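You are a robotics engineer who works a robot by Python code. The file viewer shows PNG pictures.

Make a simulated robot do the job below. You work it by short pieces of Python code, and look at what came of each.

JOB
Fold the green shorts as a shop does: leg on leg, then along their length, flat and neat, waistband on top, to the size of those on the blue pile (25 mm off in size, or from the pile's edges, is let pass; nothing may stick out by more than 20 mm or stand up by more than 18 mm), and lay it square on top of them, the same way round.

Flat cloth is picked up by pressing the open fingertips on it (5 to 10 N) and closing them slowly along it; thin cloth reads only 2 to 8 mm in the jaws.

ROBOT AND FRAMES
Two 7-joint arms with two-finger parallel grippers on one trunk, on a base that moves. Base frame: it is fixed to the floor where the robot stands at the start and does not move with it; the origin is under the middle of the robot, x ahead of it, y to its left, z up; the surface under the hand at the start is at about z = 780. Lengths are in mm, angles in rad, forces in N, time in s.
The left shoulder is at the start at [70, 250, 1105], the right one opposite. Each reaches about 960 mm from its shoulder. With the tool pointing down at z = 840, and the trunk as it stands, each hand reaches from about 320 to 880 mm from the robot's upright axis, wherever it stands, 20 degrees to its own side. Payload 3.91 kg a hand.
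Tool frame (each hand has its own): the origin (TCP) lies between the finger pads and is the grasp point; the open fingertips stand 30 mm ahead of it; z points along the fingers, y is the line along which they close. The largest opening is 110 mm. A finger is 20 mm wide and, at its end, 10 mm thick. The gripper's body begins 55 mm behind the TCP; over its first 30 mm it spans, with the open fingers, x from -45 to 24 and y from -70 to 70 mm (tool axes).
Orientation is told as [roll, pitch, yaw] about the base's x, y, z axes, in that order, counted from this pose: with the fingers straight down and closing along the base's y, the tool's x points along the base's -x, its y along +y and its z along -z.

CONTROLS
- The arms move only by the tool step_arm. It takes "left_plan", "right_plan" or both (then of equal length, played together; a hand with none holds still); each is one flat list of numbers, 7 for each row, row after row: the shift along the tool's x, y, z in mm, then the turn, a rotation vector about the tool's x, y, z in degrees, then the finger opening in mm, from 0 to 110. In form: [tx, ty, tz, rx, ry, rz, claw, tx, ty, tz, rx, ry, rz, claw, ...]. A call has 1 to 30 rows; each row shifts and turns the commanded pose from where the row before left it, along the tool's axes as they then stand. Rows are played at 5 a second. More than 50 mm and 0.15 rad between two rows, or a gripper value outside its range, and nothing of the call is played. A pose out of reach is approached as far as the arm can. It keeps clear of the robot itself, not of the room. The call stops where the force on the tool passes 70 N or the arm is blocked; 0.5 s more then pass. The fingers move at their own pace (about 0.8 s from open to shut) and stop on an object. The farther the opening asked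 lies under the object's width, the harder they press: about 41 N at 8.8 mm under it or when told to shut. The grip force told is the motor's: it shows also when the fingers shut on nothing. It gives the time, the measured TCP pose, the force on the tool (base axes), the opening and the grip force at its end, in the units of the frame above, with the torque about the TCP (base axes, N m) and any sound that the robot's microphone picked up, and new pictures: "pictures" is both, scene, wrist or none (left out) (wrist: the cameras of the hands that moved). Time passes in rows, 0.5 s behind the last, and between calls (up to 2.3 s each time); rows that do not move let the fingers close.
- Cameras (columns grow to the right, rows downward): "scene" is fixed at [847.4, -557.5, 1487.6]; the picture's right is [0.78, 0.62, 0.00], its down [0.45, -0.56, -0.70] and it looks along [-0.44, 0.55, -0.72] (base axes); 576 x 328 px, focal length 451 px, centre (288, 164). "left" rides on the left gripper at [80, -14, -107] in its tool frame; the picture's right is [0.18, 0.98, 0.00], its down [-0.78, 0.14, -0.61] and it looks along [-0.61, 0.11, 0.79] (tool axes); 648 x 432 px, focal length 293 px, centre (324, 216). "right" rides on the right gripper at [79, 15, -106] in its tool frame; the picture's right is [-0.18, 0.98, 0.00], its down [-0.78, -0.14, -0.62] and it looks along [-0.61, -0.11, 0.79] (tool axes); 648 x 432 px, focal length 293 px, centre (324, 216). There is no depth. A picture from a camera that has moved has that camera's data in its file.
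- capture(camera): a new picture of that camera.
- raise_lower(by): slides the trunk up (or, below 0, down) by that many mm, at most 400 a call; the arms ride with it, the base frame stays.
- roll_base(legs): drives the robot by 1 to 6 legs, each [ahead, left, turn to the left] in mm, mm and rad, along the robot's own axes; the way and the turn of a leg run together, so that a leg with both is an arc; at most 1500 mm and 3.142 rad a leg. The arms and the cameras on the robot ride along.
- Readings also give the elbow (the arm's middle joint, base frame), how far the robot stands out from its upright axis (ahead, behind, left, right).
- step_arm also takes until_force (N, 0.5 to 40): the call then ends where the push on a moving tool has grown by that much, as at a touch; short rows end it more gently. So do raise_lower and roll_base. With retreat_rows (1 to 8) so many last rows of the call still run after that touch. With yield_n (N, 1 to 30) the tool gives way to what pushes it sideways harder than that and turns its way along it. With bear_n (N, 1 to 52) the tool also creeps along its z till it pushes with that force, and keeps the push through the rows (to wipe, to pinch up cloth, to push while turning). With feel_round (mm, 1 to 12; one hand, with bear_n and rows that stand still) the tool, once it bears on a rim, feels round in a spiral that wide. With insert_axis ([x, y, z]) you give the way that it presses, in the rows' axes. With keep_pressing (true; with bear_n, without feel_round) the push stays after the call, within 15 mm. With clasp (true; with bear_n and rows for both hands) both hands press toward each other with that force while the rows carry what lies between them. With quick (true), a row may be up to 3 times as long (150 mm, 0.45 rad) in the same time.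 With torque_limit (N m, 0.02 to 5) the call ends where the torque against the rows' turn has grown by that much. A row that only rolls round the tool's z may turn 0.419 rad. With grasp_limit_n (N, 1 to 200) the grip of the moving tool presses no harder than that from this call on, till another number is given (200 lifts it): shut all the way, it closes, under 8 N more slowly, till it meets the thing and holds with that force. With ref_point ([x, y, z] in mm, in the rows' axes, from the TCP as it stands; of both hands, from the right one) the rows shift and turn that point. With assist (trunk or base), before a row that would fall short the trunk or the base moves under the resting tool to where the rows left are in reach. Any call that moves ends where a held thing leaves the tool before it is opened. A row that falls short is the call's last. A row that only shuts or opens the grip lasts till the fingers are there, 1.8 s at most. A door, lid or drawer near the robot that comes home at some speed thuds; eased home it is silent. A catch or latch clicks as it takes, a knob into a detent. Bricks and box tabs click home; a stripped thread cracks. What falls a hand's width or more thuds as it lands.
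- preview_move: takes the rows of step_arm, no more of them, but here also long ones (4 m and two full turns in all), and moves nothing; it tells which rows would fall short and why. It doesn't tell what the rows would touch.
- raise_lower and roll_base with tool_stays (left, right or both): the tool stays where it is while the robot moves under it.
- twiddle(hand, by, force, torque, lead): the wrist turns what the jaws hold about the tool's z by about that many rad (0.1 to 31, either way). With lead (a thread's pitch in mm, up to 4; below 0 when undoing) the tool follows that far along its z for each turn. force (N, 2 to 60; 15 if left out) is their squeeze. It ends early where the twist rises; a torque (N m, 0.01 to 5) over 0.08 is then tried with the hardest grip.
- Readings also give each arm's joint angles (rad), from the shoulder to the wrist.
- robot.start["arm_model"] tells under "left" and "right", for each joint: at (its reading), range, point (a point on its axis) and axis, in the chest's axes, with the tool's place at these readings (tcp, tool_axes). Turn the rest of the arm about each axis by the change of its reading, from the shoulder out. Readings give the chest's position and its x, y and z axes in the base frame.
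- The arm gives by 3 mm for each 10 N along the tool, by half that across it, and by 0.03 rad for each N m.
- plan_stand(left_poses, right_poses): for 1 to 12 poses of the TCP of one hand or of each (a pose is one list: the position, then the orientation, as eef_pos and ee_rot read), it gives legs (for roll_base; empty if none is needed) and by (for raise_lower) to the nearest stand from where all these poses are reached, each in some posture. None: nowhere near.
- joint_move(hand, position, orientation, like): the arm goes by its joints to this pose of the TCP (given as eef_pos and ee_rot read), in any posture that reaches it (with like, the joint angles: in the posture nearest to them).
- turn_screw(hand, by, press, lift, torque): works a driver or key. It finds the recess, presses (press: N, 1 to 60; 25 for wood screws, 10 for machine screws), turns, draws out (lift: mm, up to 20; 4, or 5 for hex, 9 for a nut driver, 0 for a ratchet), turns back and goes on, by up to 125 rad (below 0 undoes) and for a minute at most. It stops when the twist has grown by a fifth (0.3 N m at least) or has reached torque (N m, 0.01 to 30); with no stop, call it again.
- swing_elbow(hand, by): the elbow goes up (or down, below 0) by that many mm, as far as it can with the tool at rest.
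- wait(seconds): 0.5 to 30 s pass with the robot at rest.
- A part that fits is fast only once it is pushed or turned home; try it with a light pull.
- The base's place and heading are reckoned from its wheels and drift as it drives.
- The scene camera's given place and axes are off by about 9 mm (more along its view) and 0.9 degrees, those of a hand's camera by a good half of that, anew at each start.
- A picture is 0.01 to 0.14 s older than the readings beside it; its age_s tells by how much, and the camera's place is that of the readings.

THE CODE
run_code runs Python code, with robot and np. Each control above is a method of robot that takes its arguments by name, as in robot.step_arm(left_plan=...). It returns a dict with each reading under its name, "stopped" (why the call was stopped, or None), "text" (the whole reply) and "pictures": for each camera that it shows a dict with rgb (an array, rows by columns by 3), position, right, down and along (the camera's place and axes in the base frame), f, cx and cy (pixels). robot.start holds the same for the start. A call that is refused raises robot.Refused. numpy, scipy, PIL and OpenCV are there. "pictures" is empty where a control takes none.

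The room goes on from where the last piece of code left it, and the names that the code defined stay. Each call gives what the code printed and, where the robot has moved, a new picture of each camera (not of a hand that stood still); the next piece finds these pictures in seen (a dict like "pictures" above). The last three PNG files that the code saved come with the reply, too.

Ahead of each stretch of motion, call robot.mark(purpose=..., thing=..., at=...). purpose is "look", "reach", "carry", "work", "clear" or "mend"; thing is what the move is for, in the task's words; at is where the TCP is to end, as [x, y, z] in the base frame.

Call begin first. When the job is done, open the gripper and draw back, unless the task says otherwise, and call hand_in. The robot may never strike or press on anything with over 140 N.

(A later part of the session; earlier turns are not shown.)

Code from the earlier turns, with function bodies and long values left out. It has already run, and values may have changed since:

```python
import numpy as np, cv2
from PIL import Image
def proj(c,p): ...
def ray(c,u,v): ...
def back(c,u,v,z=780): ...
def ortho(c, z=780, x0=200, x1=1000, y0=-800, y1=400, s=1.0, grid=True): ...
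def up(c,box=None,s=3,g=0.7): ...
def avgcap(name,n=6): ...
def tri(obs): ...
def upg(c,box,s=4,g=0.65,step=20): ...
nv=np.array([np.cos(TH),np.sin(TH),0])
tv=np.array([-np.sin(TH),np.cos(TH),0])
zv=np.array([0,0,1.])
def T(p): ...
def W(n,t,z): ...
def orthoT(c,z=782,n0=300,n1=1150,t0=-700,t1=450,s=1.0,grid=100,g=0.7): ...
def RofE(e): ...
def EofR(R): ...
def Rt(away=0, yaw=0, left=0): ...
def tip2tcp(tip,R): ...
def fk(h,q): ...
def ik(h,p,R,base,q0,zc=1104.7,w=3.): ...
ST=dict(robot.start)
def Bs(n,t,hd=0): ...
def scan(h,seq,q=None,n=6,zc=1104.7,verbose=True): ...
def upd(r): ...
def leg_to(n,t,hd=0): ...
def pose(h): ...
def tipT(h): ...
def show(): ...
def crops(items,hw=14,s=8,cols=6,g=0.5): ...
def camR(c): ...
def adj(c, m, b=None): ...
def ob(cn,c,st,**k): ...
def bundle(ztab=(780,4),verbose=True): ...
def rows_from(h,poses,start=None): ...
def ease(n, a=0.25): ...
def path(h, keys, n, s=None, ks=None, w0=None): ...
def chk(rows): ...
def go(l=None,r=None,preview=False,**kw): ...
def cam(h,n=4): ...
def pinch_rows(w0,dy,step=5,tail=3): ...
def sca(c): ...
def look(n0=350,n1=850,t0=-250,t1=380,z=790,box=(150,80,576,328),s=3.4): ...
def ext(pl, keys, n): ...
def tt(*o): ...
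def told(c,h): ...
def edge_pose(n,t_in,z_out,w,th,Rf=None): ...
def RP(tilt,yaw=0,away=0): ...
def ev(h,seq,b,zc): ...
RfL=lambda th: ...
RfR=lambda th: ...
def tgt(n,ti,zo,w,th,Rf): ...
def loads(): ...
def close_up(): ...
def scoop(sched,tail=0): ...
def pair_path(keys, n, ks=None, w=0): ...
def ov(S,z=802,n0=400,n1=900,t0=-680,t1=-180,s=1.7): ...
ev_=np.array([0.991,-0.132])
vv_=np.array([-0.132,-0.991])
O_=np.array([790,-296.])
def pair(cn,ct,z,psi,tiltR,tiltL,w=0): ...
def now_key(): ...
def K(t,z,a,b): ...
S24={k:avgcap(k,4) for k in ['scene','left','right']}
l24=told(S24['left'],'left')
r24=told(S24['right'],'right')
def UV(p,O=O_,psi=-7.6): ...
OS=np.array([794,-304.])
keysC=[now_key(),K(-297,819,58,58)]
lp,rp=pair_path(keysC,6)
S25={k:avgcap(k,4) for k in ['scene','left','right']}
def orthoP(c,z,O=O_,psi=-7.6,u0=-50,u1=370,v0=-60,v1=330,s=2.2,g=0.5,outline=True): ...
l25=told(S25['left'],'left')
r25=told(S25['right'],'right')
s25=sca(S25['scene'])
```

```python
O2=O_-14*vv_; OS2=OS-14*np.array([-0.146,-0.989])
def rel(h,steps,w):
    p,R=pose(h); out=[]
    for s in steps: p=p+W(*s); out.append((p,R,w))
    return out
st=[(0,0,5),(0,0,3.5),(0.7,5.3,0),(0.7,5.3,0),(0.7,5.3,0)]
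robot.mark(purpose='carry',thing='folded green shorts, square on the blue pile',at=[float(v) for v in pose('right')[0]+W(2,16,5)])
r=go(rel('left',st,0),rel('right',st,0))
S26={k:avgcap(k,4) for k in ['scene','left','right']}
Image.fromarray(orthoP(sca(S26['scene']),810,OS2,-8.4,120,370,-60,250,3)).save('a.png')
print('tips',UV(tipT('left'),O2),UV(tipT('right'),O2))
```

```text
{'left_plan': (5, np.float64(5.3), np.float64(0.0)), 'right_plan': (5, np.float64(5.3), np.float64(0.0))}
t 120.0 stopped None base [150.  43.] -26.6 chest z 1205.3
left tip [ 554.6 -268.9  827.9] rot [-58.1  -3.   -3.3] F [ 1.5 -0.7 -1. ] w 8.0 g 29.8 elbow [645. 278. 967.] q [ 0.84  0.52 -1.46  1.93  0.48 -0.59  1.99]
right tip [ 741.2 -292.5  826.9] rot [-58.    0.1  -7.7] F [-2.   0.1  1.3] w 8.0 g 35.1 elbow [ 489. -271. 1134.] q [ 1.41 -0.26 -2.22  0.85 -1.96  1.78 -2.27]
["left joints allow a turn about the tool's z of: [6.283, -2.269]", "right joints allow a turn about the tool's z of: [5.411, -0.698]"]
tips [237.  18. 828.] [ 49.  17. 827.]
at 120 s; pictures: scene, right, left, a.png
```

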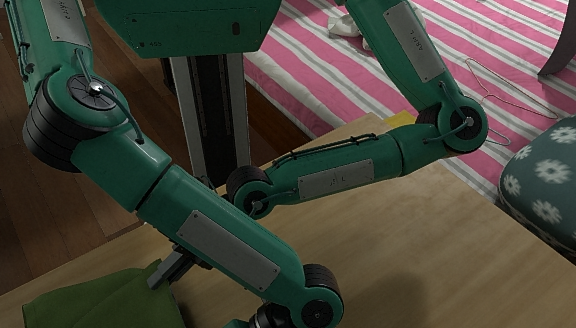

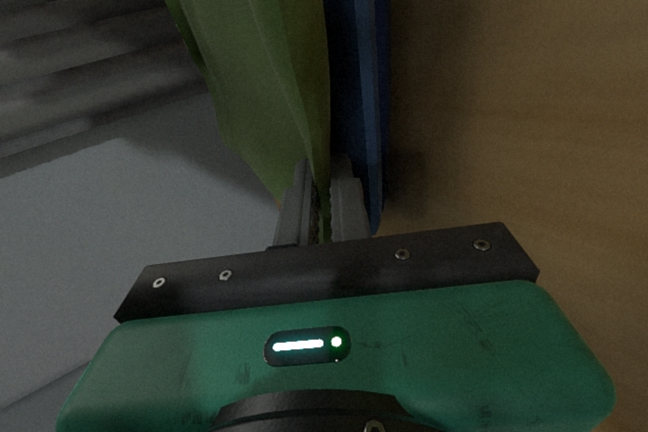

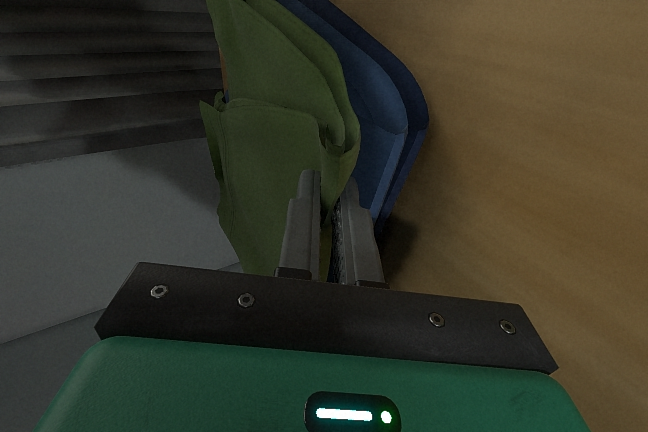

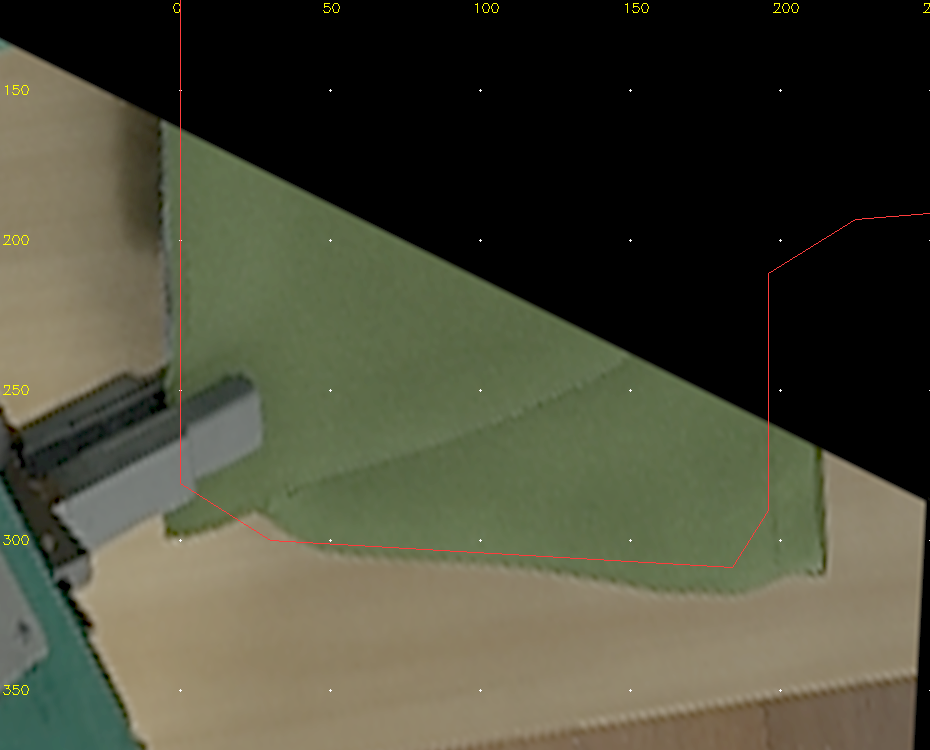

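```python
robot.mark(purpose='clear',thing='folded green shorts',at=[float(v) for v in tip2tcp((740,-320,935),RP(10,-7.6))])
def release(h):
    p,R=pose(h); out=[]
    for d,w in((4,0),(3,16),(3,24),(0,26)):
        p=p-d*R[:,1]; out.append((p,R,float(w)))
    return out
lp=release('left'); rp=release('right')
lp+=ext(lp,[((560,-225,850),RP(52,-7.6,5.5),30),((552,-225,905),RP(32,-7.6,5.5),45),((535,-300,940),RP(12,-7.6,5.5),60)],14)
rp+=ext(rp,[((747,-250,850),RP(48,-7.6),30),((745,-250,905),RP(28,-7.6),45),((738,-325,940),RP(8,-7.6),60)],14)
go(lp,rp,preview=True)
```

```text
{'left_plan': (18, np.float64(22.0), np.float64(0.105)), 'right_plan': (18, np.float64(21.3), np.float64(0.104))}
every row is in reach
at 120 s; pictures: scene
```

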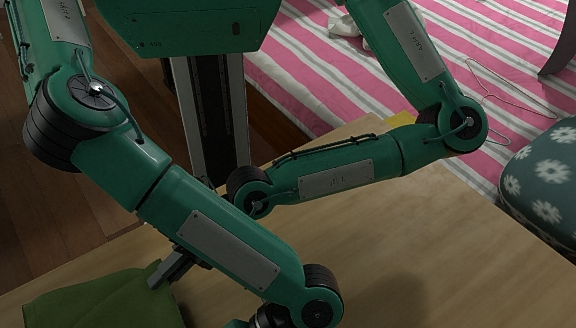

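```python
r=go(lp,rp)
def look3(z=825,n=6):
    S={k:avgcap(k,n) for k in ['scene','left','right']}
    Image.fromarray(np.vstack([up(S['left'],(0,0,648,300),2,0.45),up(S['right'],(0,0,648,300),2,0.45)])).save('b.png')
    Image.fromarray(np.hstack([orthoP(told(S[h],h),z,O2,s=2.1,g=0.45) for h in('left','right')])).save('a.png')
    Image.fromarray(up(S['scene'],(0,200,260,328),5,0.5)).save('c.png')
    return S
S27=look3()
```

```text
{'left_plan': (18, np.float64(22.0), np.float64(0.105)), 'right_plan': (18, np.float64(21.3), np.float64(0.104))}
t 124.8 stopped None base [150.  43.] -26.6 chest z 1206.1
left tip [ 535.1 -300.4  939.2] rot [-11.8  -5.4  -6.4] F [ 0.2 -0.  -0.5] w 60.8 g 0.1 elbow [ 685.   78. 1132.] q [ 1.38  0.1  -1.51  1.74  1.22 -1.5   1.98]
right tip [ 737.3 -325.8  940.2] rot [-8.1 -0.3 -7.2] F [0.1 0.3 0. ] w 60.4 g 0.1 elbow [ 410. -462. 1213.] q [ 1.6   0.26 -1.74  1.28 -1.62  1.51 -2.47]
["left joints allow a turn about the tool's z of: [5.061, -1.396]", "right joints allow a turn about the tool's z of: [5.411, -0.524]"]
at 125 s; pictures: scene, right, left, b.png, a.png, c.png
```

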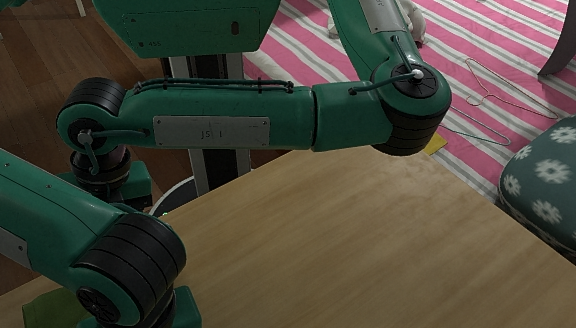

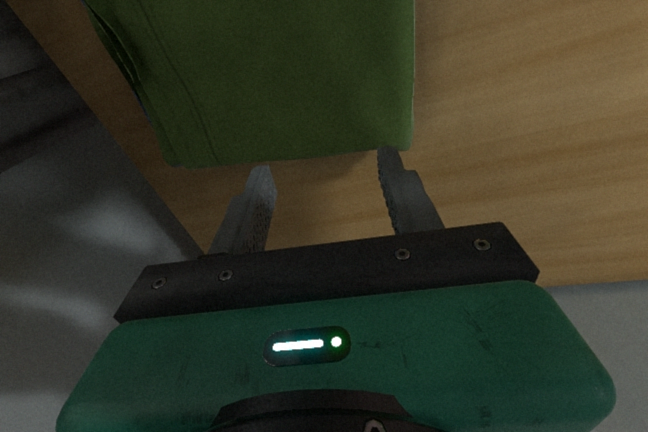

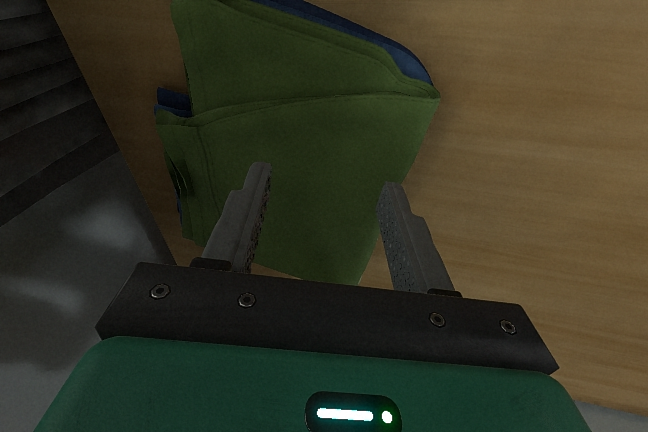

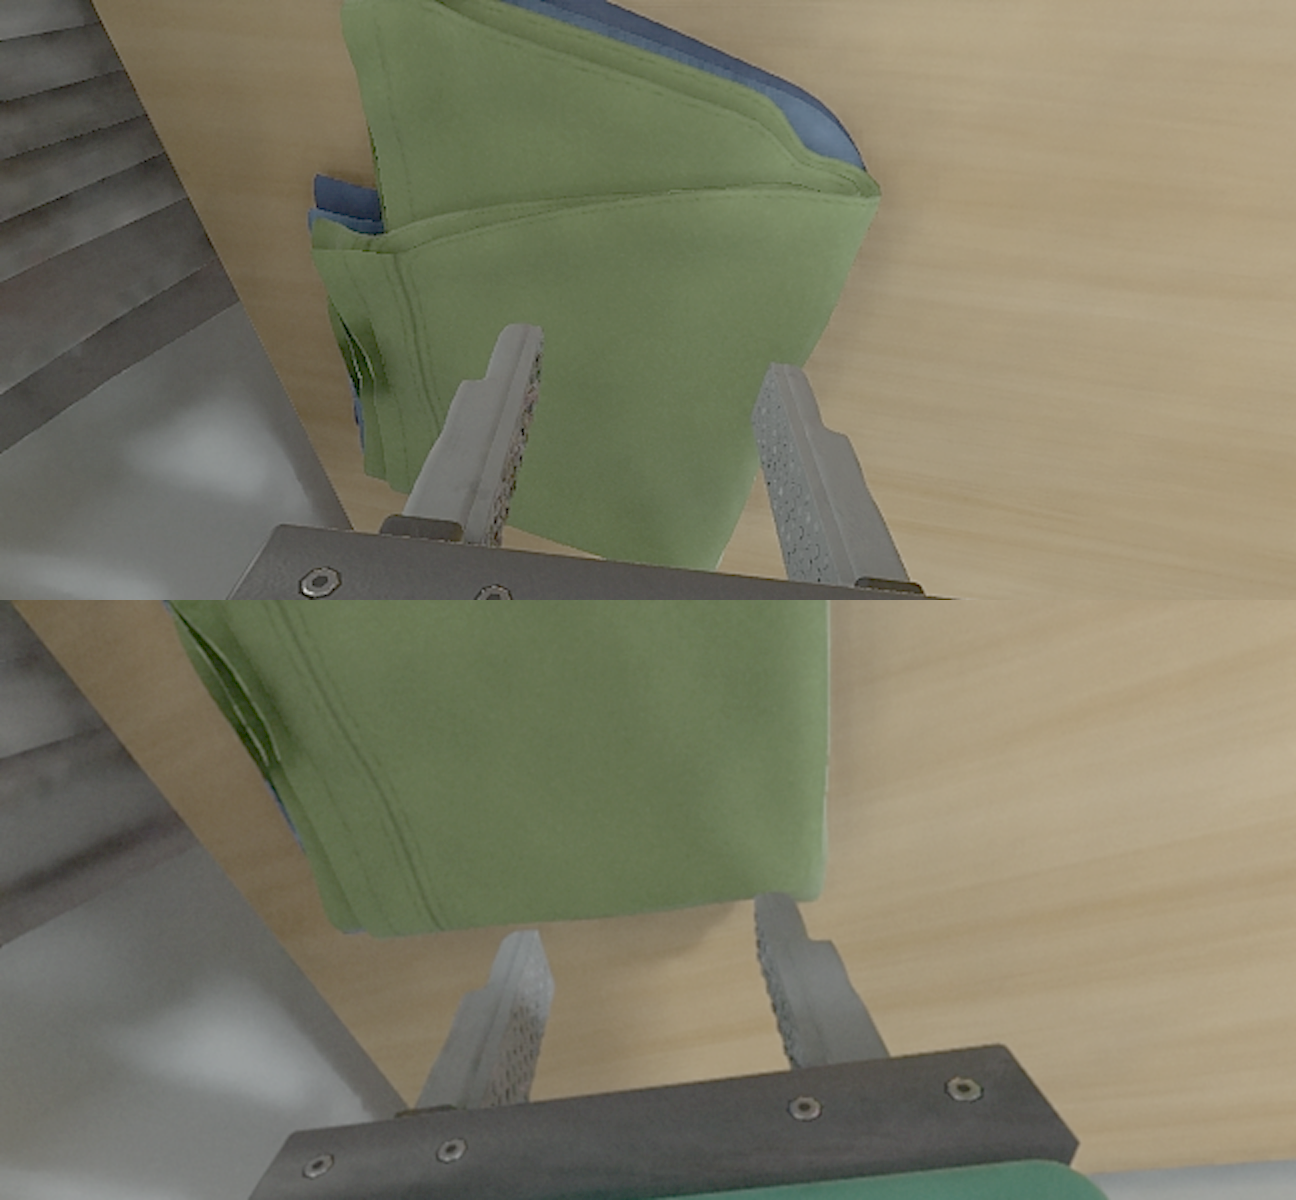

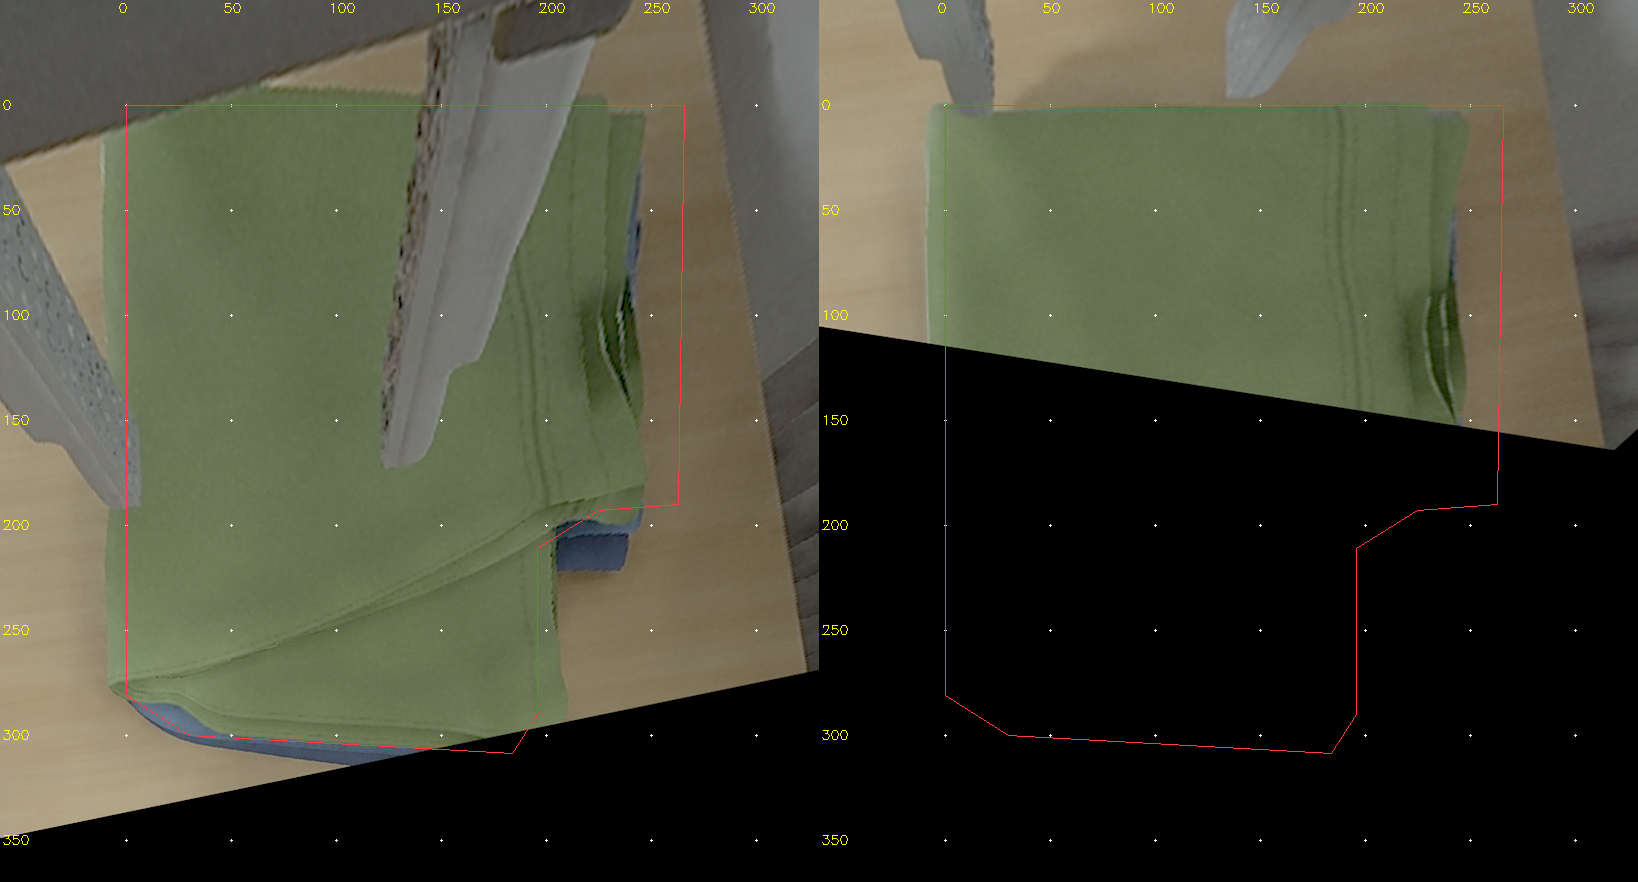

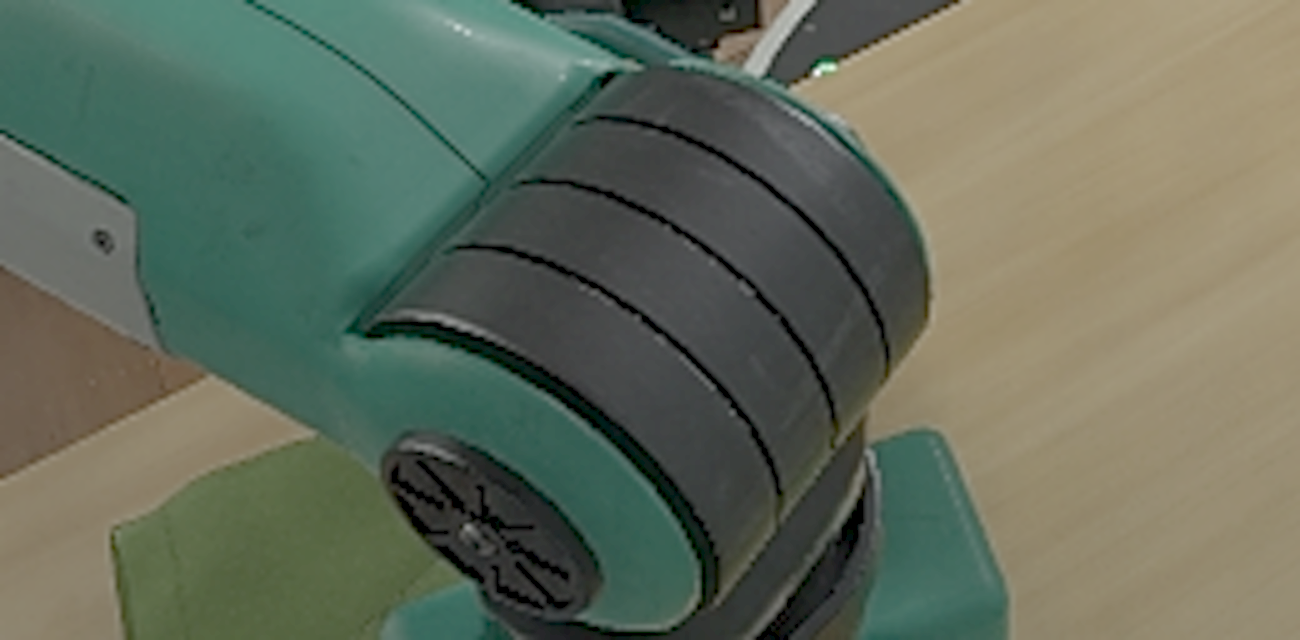

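```python
show()
```

```text
t 124.8 stopped None base [150.  43.] -26.6 chest z 1206.1
left tip [ 535.1 -300.4  939.2] rot [-11.8  -5.4  -6.4] F [ 0.2 -0.  -0.5] w 60.8 g 0.1 elbow [ 685.   78. 1132.] q [ 1.38  0.1  -1.51  1.74  1.22 -1.5   1.98]
right tip [ 737.3 -325.8  940.2] rot [-8.1 -0.3 -7.2] F [0.1 0.3 0. ] w 60.4 g 0.1 elbow [ 410. -462. 1213.] q [ 1.6   0.26 -1.74  1.28 -1.62  1.51 -2.47]
at 125 s; pictures: none, as the robot has not moved
```

```python
S28=look3(825,8)
```

```text
at 125 s; pictures: b.png, a.png, c.png
```

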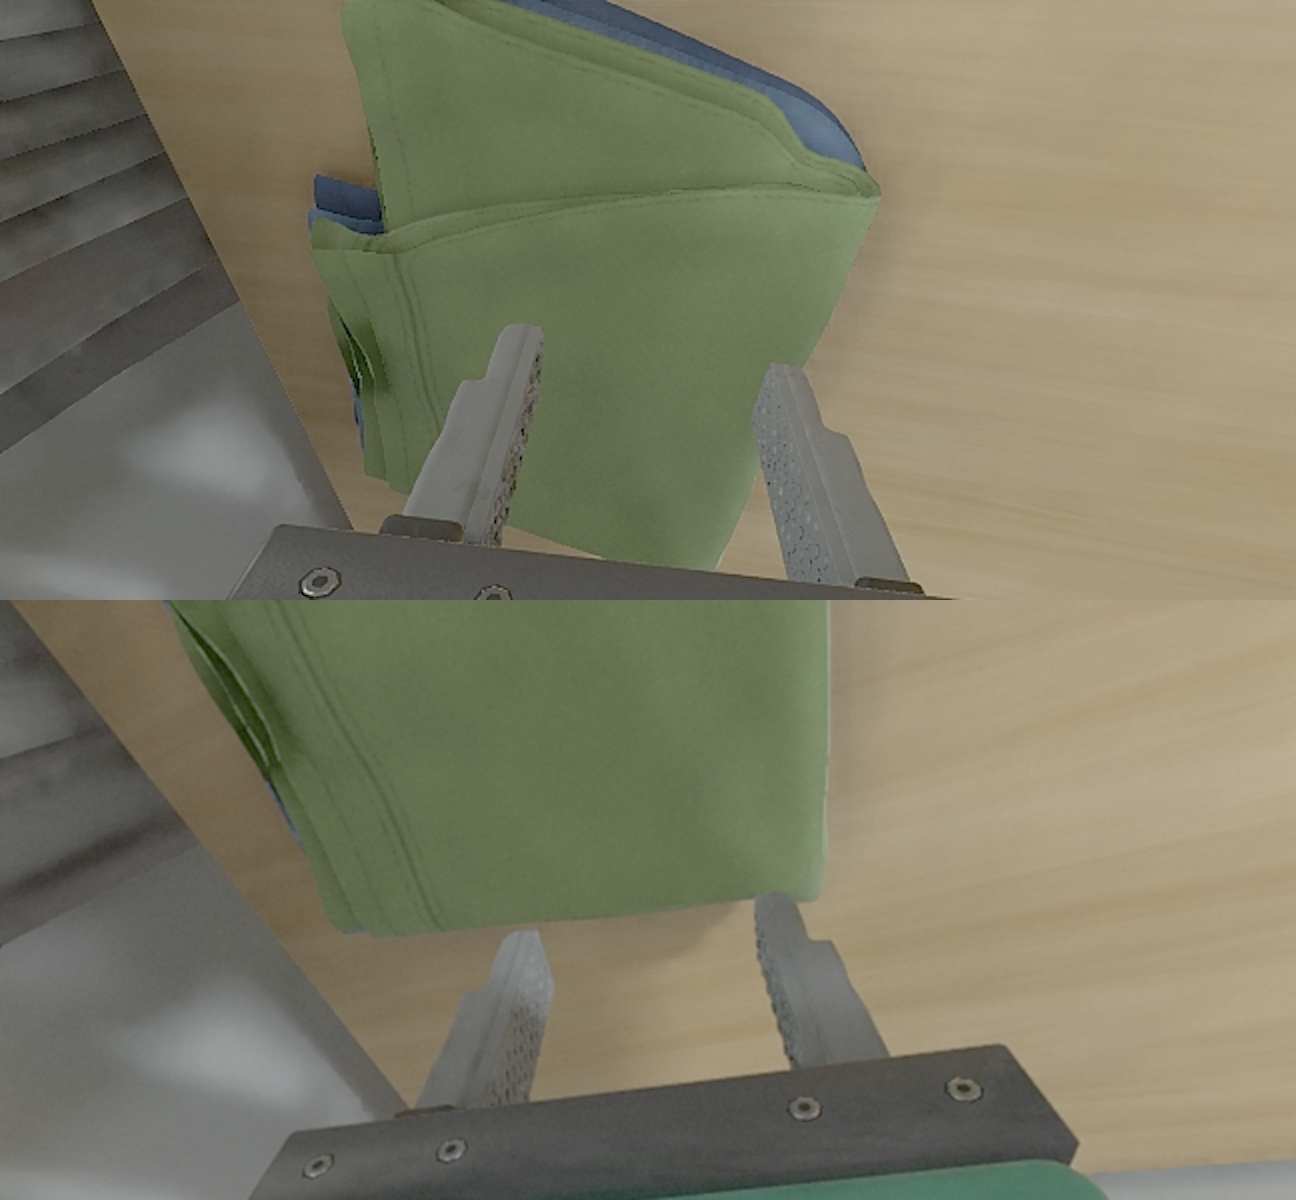

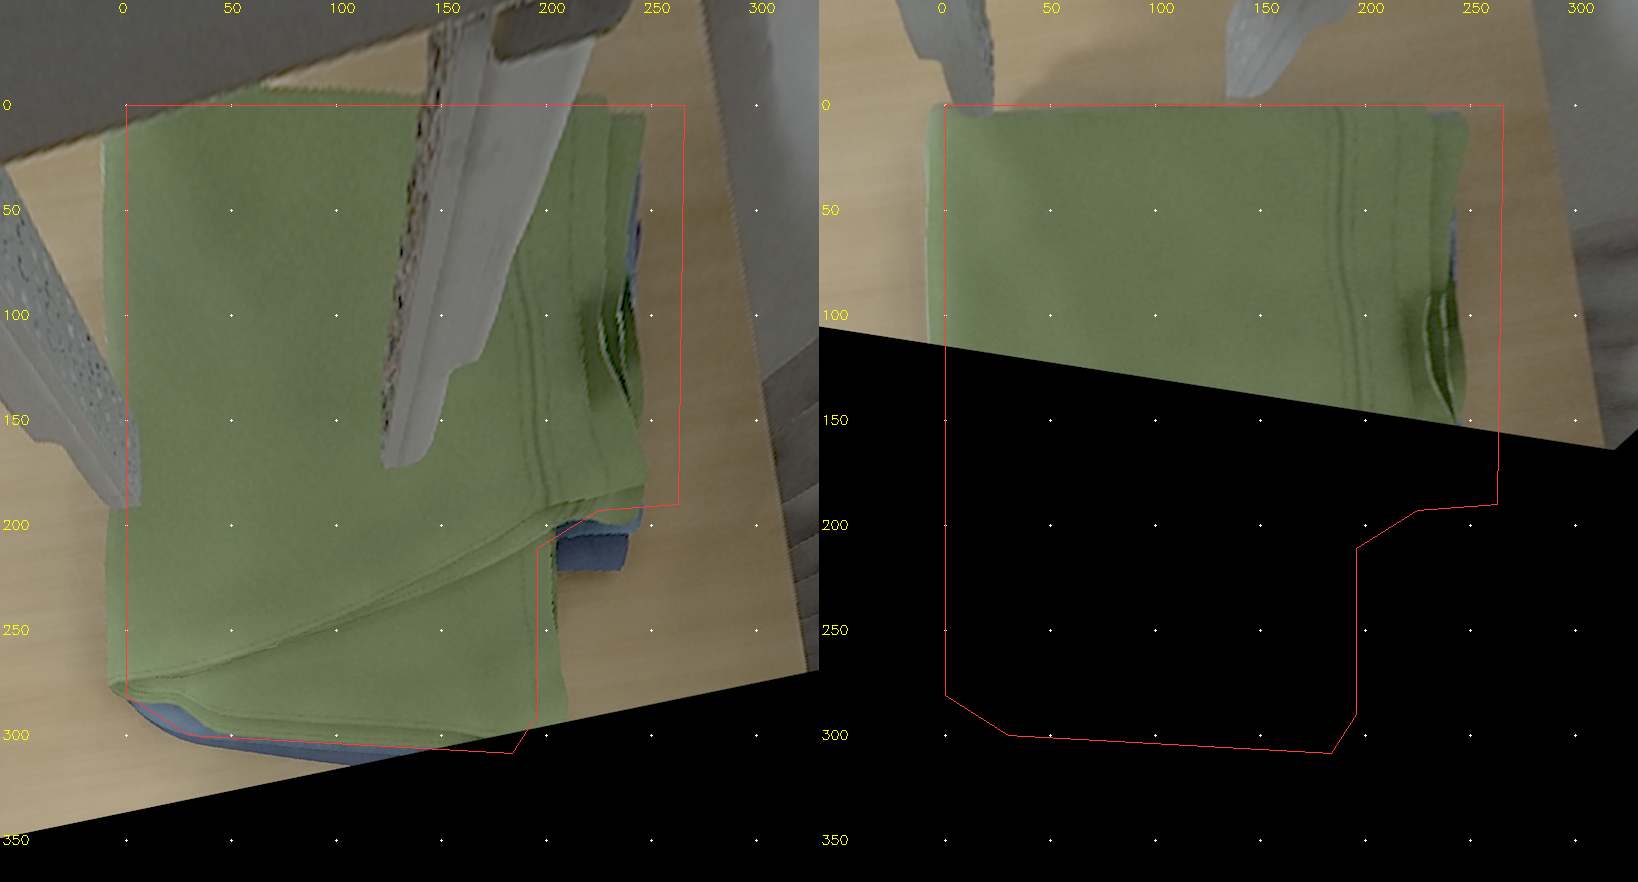

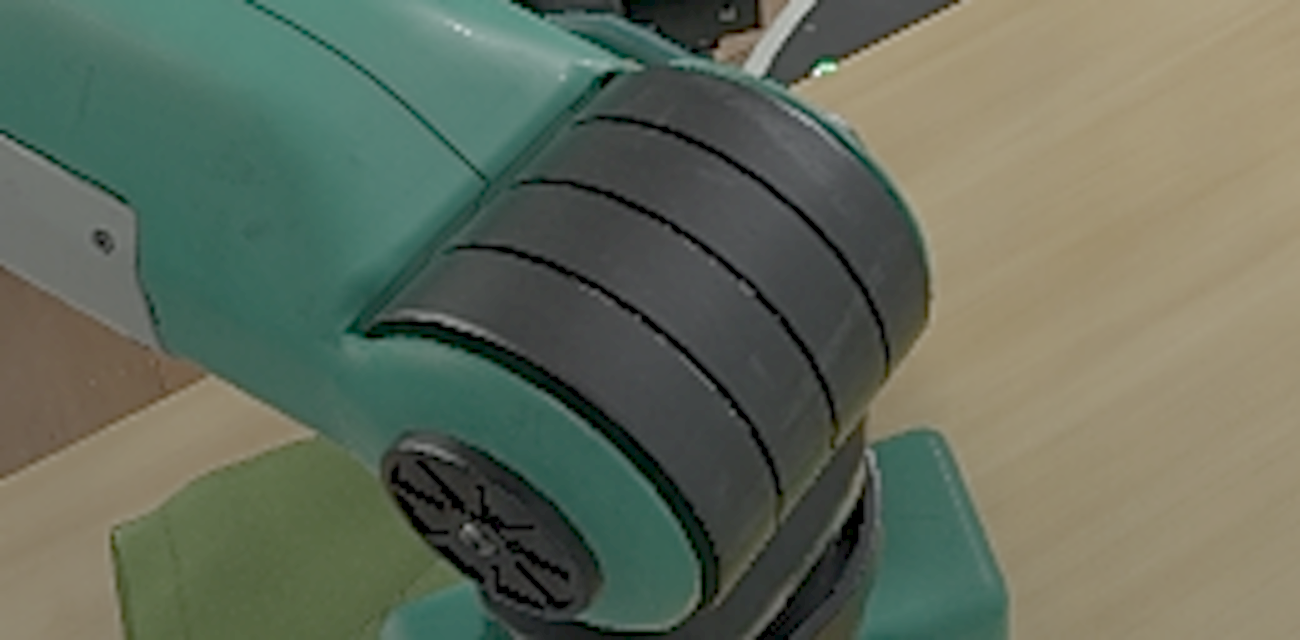

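```python
L=told(S28['left'],'left'); Rr=told(S28['right'],'right')
print(UV(T(np.array(L['position'])),O2),UV(T(np.array(Rr['position'])),O2))
Image.fromarray(upg(L,(140,70,260,260),6,0.5,10)).save('a.png')
Image.fromarray(upg(Rr,(70,0,240,180),6,0.5,10)).save('b.png')
Image.fromarray(np.hstack([orthoP(c,813,O2,s=2.1,g=0.45) for c in(L,Rr)])).save('c.png')
```

```text
[ 351.   41. 1067.] [ 129.   18. 1084.]
at 125 s; pictures: a.png, b.png, c.png
```

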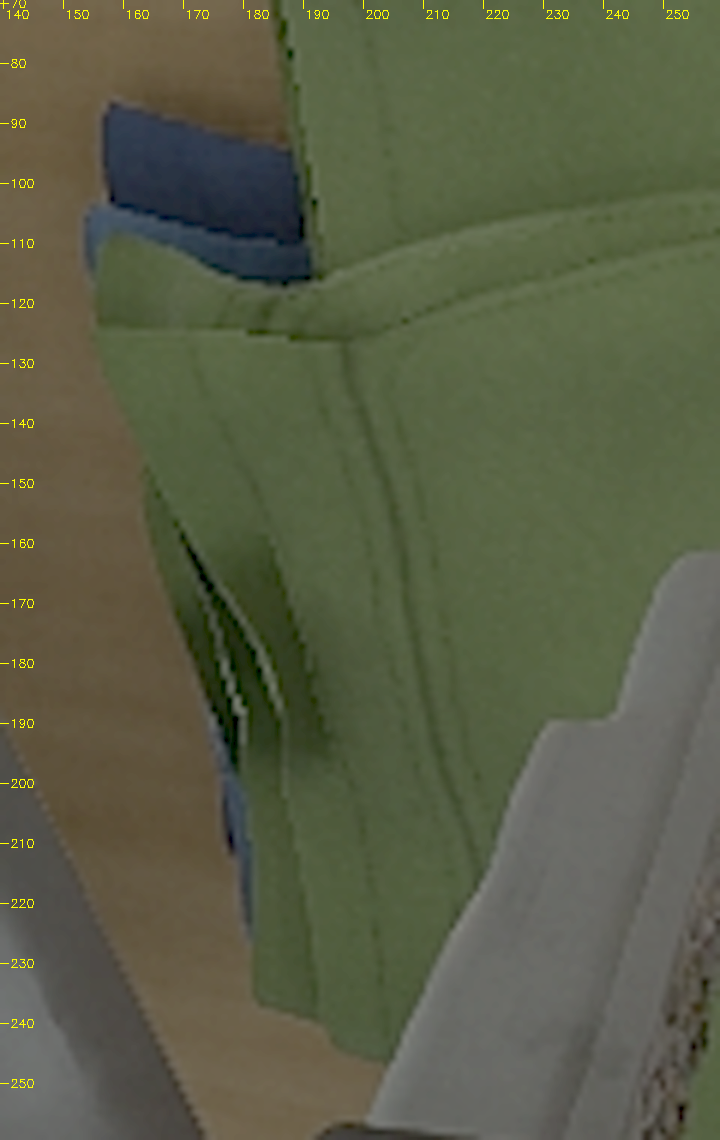

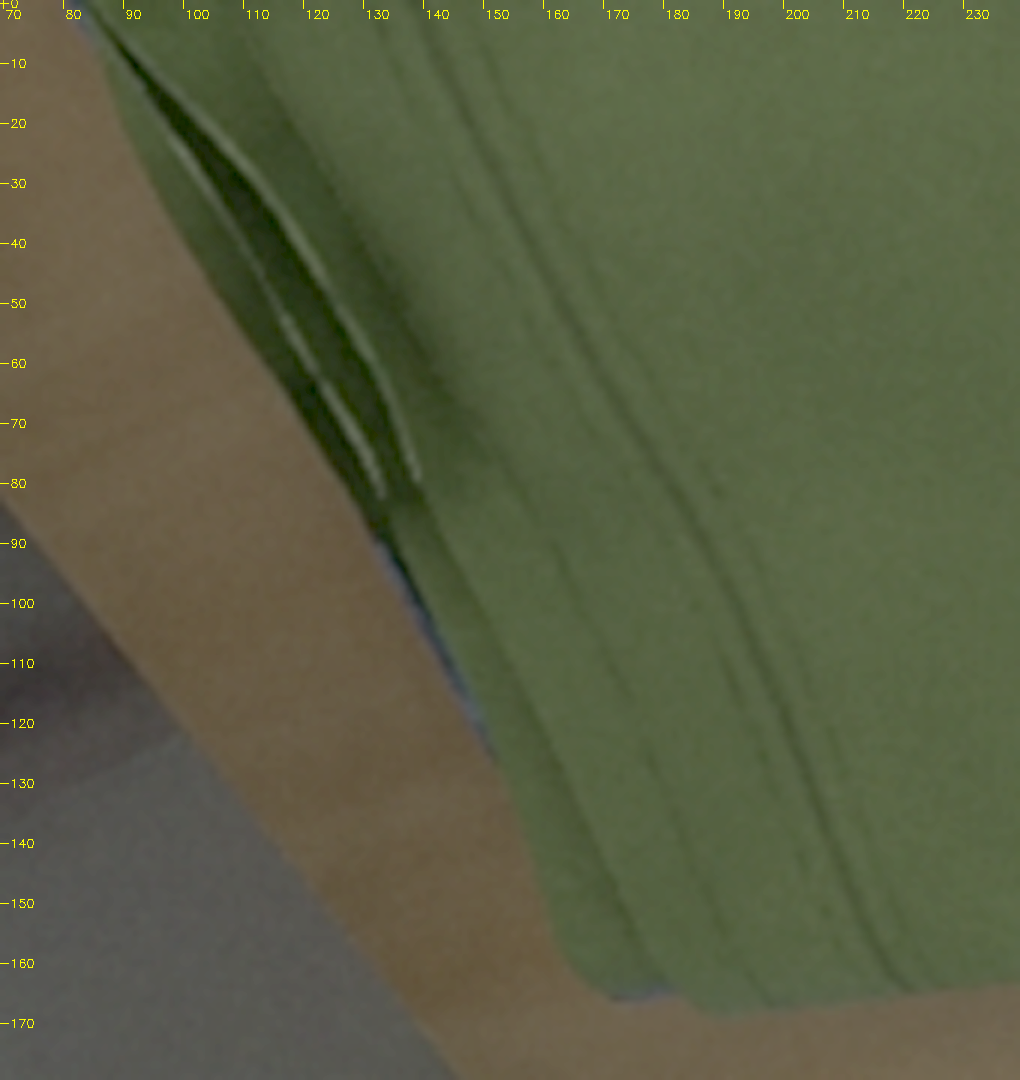

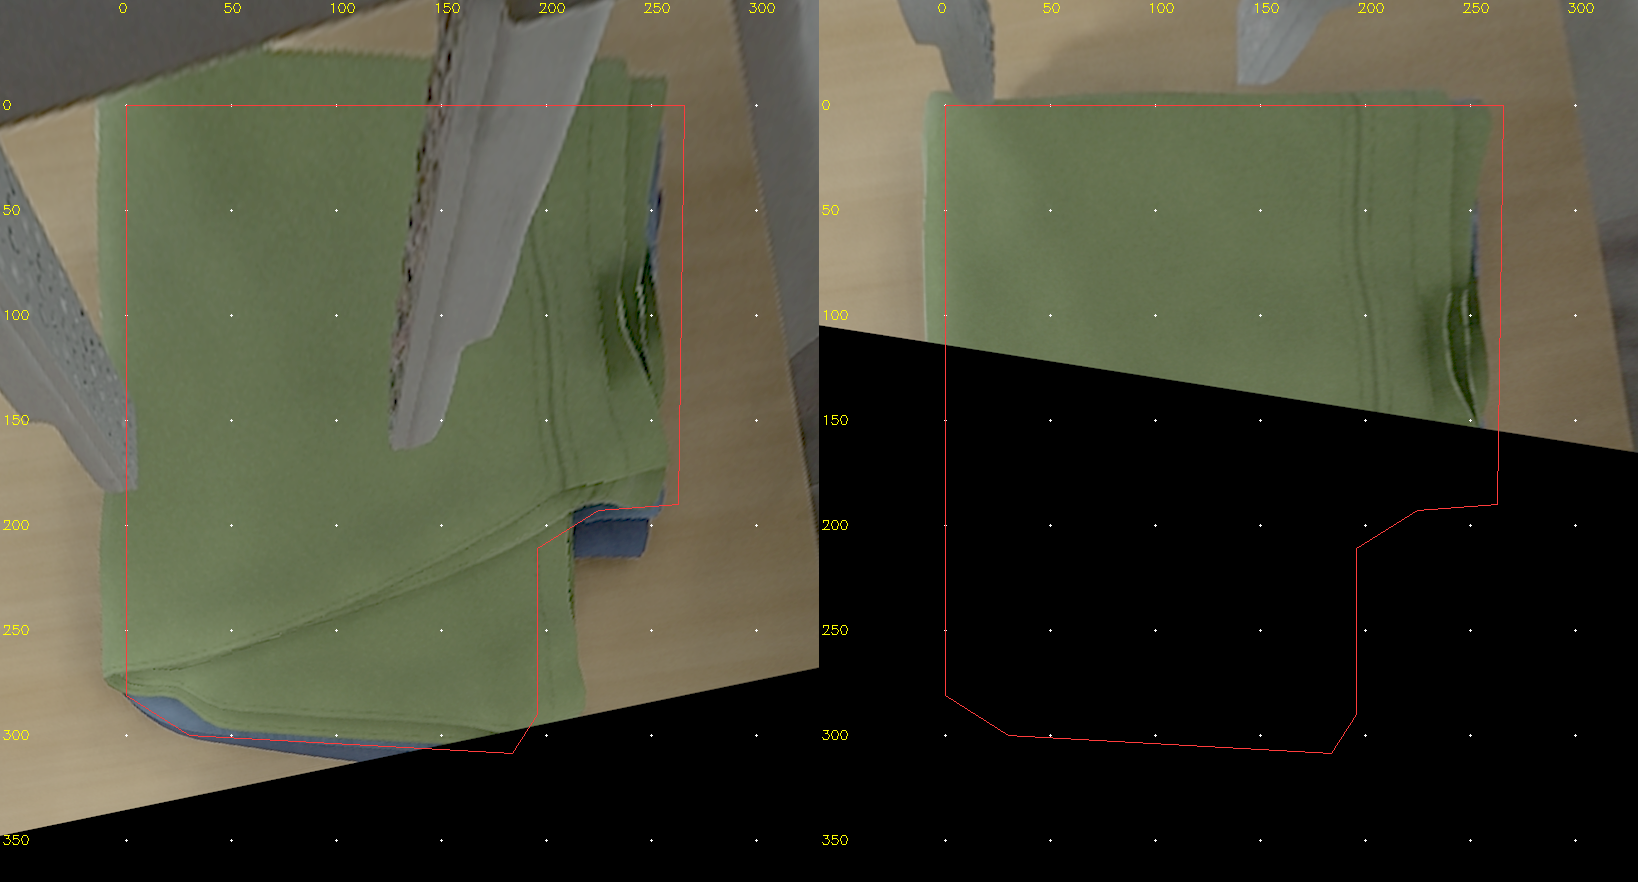

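```python
def uvz(*o):
    p,e=tt(*o); return UV(p,O2),e
for nm,a,b in [('lip1 end',(186.5,189),(139,80)),('lip2 end',(180,191),(133,82)),('top corner',(194,243),(186,168)),('low corner',(182,236),(167,162)),('lip start',(165,152),(88,8)),('lip1 mid',(183,178),(127,53)),('lip1 mid b',(183,178),(131,59)),('lip1 mid c',(183,178),(122,45))]:
    print(nm,uvz((L,*a),(Rr,*b)))
# plane sweep of far edge
for z in (815,825,835,845):
    a=orthoP(L,z,O2,u0=-40,u1=160,v0=150,v1=290,s=3,g=0.5,outline=False); b=orthoP(Rr,z,O2,u0=-40,u1=160,v0=150,v1=290,s=3,g=0.5,outline=False)
    globals()[f'im{z}']=np.vstack([a,b])
Image.fromarray(np.hstack([im815,im825,im835,im845])).save('a.png')
```

```text
lip1 end (array([ 89., 236., 816.]), [[-2.0, 0.4], [2.6, -0.8]])
lip2 end (array([ 90., 240., 821.]), [[-1.1, 0.2], [1.4, -0.4]])
top corner (array([  1., 228., 826.]), [[0.4, -0.1], [-0.5, 0.2]])
low corner (array([ 11., 244., 828.]), [[-0.0, 0.0], [0.0, -0.0]])
lip start (array([147., 244., 824.]), [[0.0, -0.0], [-0.0, 0.0]])
lip1 mid (array([112., 232., 820.]), [[-0.8, 0.1], [1.0, -0.3]])
lip1 mid b (array([107., 236., 815.]), [[-0.5, 0.1], [0.7, -0.2]])
lip1 mid c (array([119., 227., 828.]), [[-1.0, 0.2], [1.3, -0.4]])
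at 125 s; pictures: a.png
```

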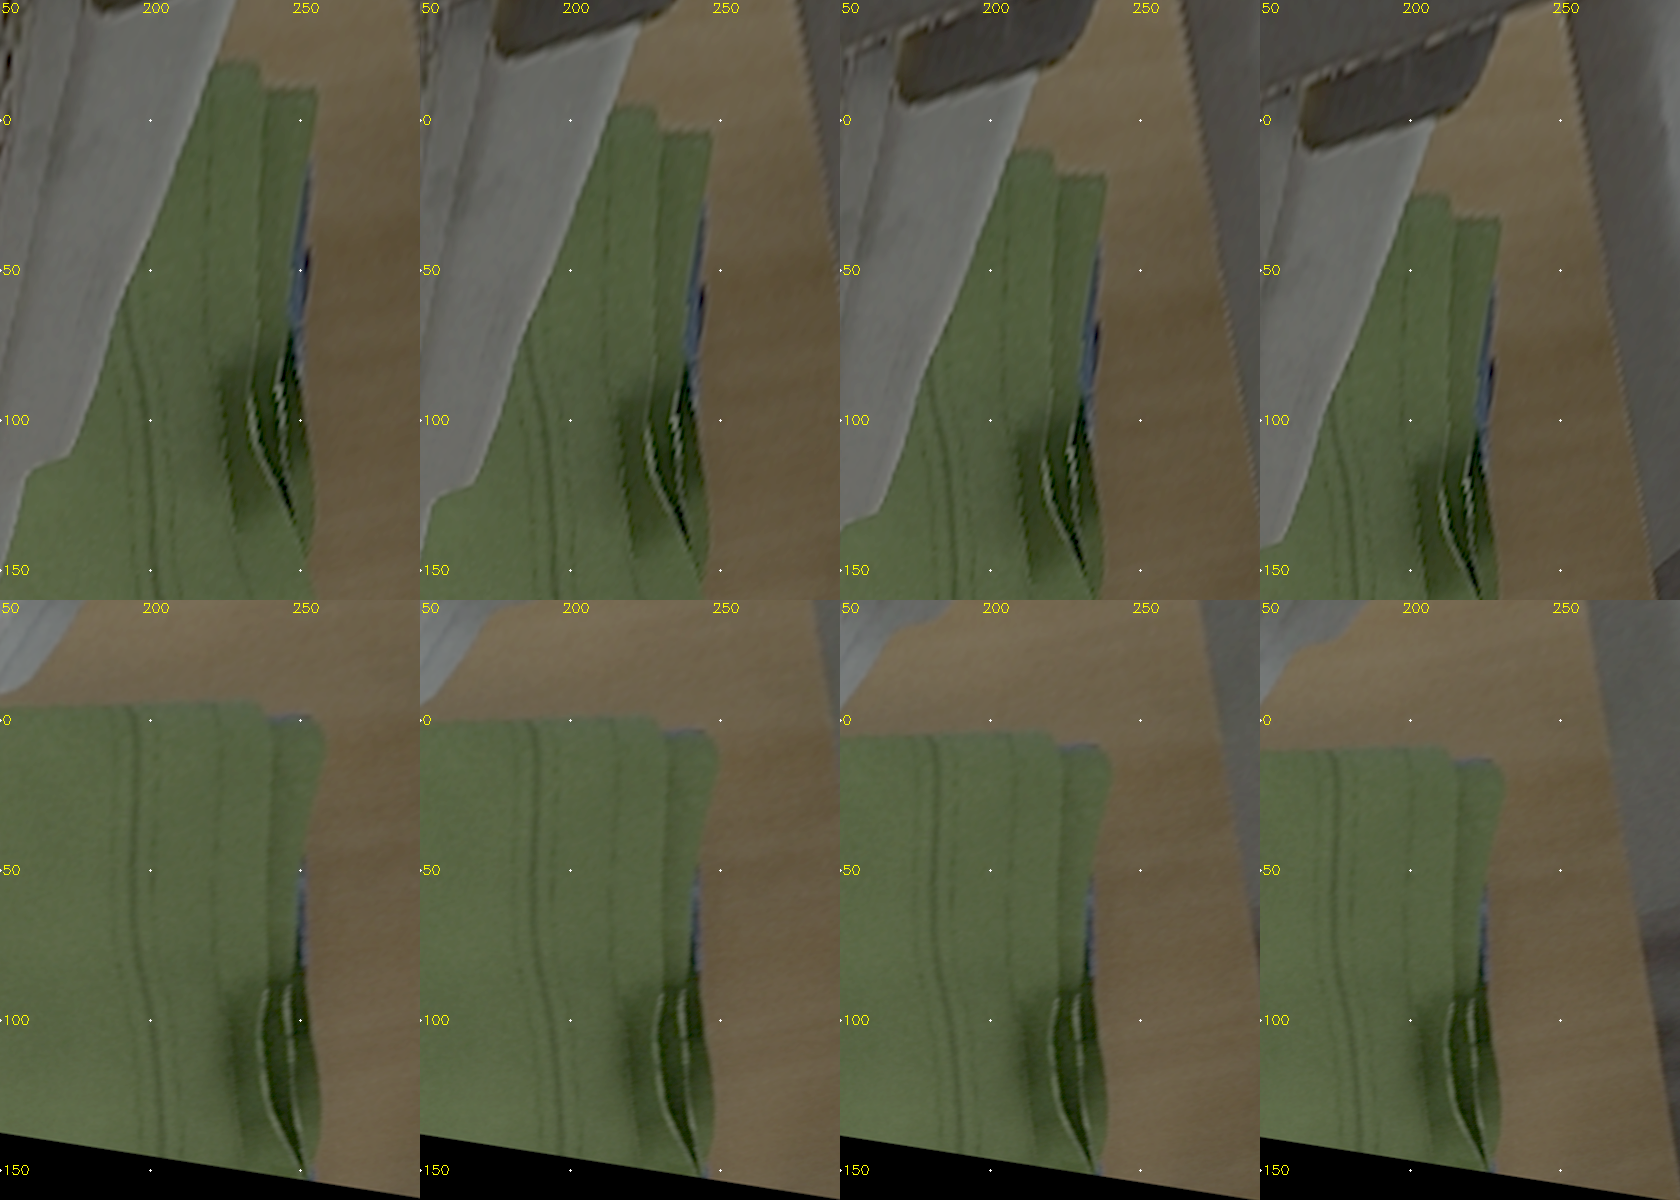

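```python
def PU(u,v,z): 
    p=O2-u*ev_+v*vv_; return np.array([p[0],p[1],z])
b=(150,43,np.radians(-26.6))
for tilt,yaw in [(8,-7.6),(15,-7.6),(0,-7.6)]:
    print(tilt)
    scan('right',[(tipT('right'),pose('right')[1],(150,43,-26.6)),(PU(116,185,875),RP(tilt,yaw),(150,43,-26.6)),(PU(116,195,828),RP(tilt,yaw),(150,43,-26.6)),(PU(116,250,828),RP(tilt,yaw),(150,43,-26.6))],zc=1206.1)
pl=path('right',[(PU(116,180,880),RP(8,-7.6),0)],9)
go(r=pl,preview=True)
```

```text
8
right [ 737.27026482 -325.77827413  940.19809254] [ 1.46 -0.4  -1.57  0.94 -1.82  1.35 -2.86] 129.1 [ 220. -347. 1169.] [ 588. -310. 1158.]
right [ 652.472 -450.149  875.   ] [ 1.42 -0.4  -1.7   0.71 -1.79  1.32 -3.  ] 69.4 [ 219. -345. 1152.] [ 582. -391. 1097.]
right [ 651.152 -460.059  828.   ] [ 1.36 -0.4  -1.75  0.68 -1.82  1.25 -3.  ] 76.2 [ 217. -341. 1129.] [ 576. -395. 1053.]
right [ 643.892 -514.564  828.   ] [ 1.41 -0.4  -1.89  0.62 -1.69  1.17 -3.  ] 91.8 [ 218. -344. 1146.] [ 567. -424. 1051.]
15
right [ 737.27026482 -325.77827413  940.19809254] [ 1.46 -0.4  -1.57  0.94 -1.82  1.35 -2.86] 129.1 [ 220. -347. 1169.] [ 588. -310. 1158.]
right [ 652.472 -450.149  875.   ] [ 1.38 -0.4  -1.64  0.73 -1.97  1.36 -3.  ] 66.2 [ 218. -343. 1140.] [ 584. -379. 1092.]
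right [ 651.152 -460.059  828.   ] [ 1.32 -0.4  -1.68  0.7  -2.    1.29 -3.  ] 71.9 [ 216. -338. 1116.] [ 577. -384. 1048.]
right [ 643.892 -514.564  828.   ] [ 1.39 -0.4  -1.84  0.63 -1.85  1.2  -3.  ] 81.8 [ 217. -343. 1137.] [ 569. -416. 1046.]
0
right [ 737.27026482 -325.77827413  940.19809254] [ 1.46 -0.4  -1.57  0.94 -1.82  1.35 -2.86] 129.1 [ 220. -347. 1169.] [ 588. -310. 1158.]
right [ 652.472 -450.149  875.   ] [ 1.44 -0.4  -1.72  0.68 -1.65  1.3  -3.  ] 78.4 [ 219. -346. 1157.] [ 581. -402. 1100.]
right [ 651.152 -460.059  828.   ] [ 1.38 -0.4  -1.78  0.66 -1.66  1.23 -3.  ] 86.5 [ 218. -342. 1137.] [ 574. -405. 1057.]
right [ 643.892 -514.564  828.   ] [ 1.42 -0.4  -1.89  0.61 -1.57  1.17 -3.  ] 107.3 [ 216. -347. 1149.] [ 565. -432. 1056.]
{'right_plan': (9, np.float64(21.4), np.float64(0.001))}
every row is in reach
at 125 s; pictures: scene
```

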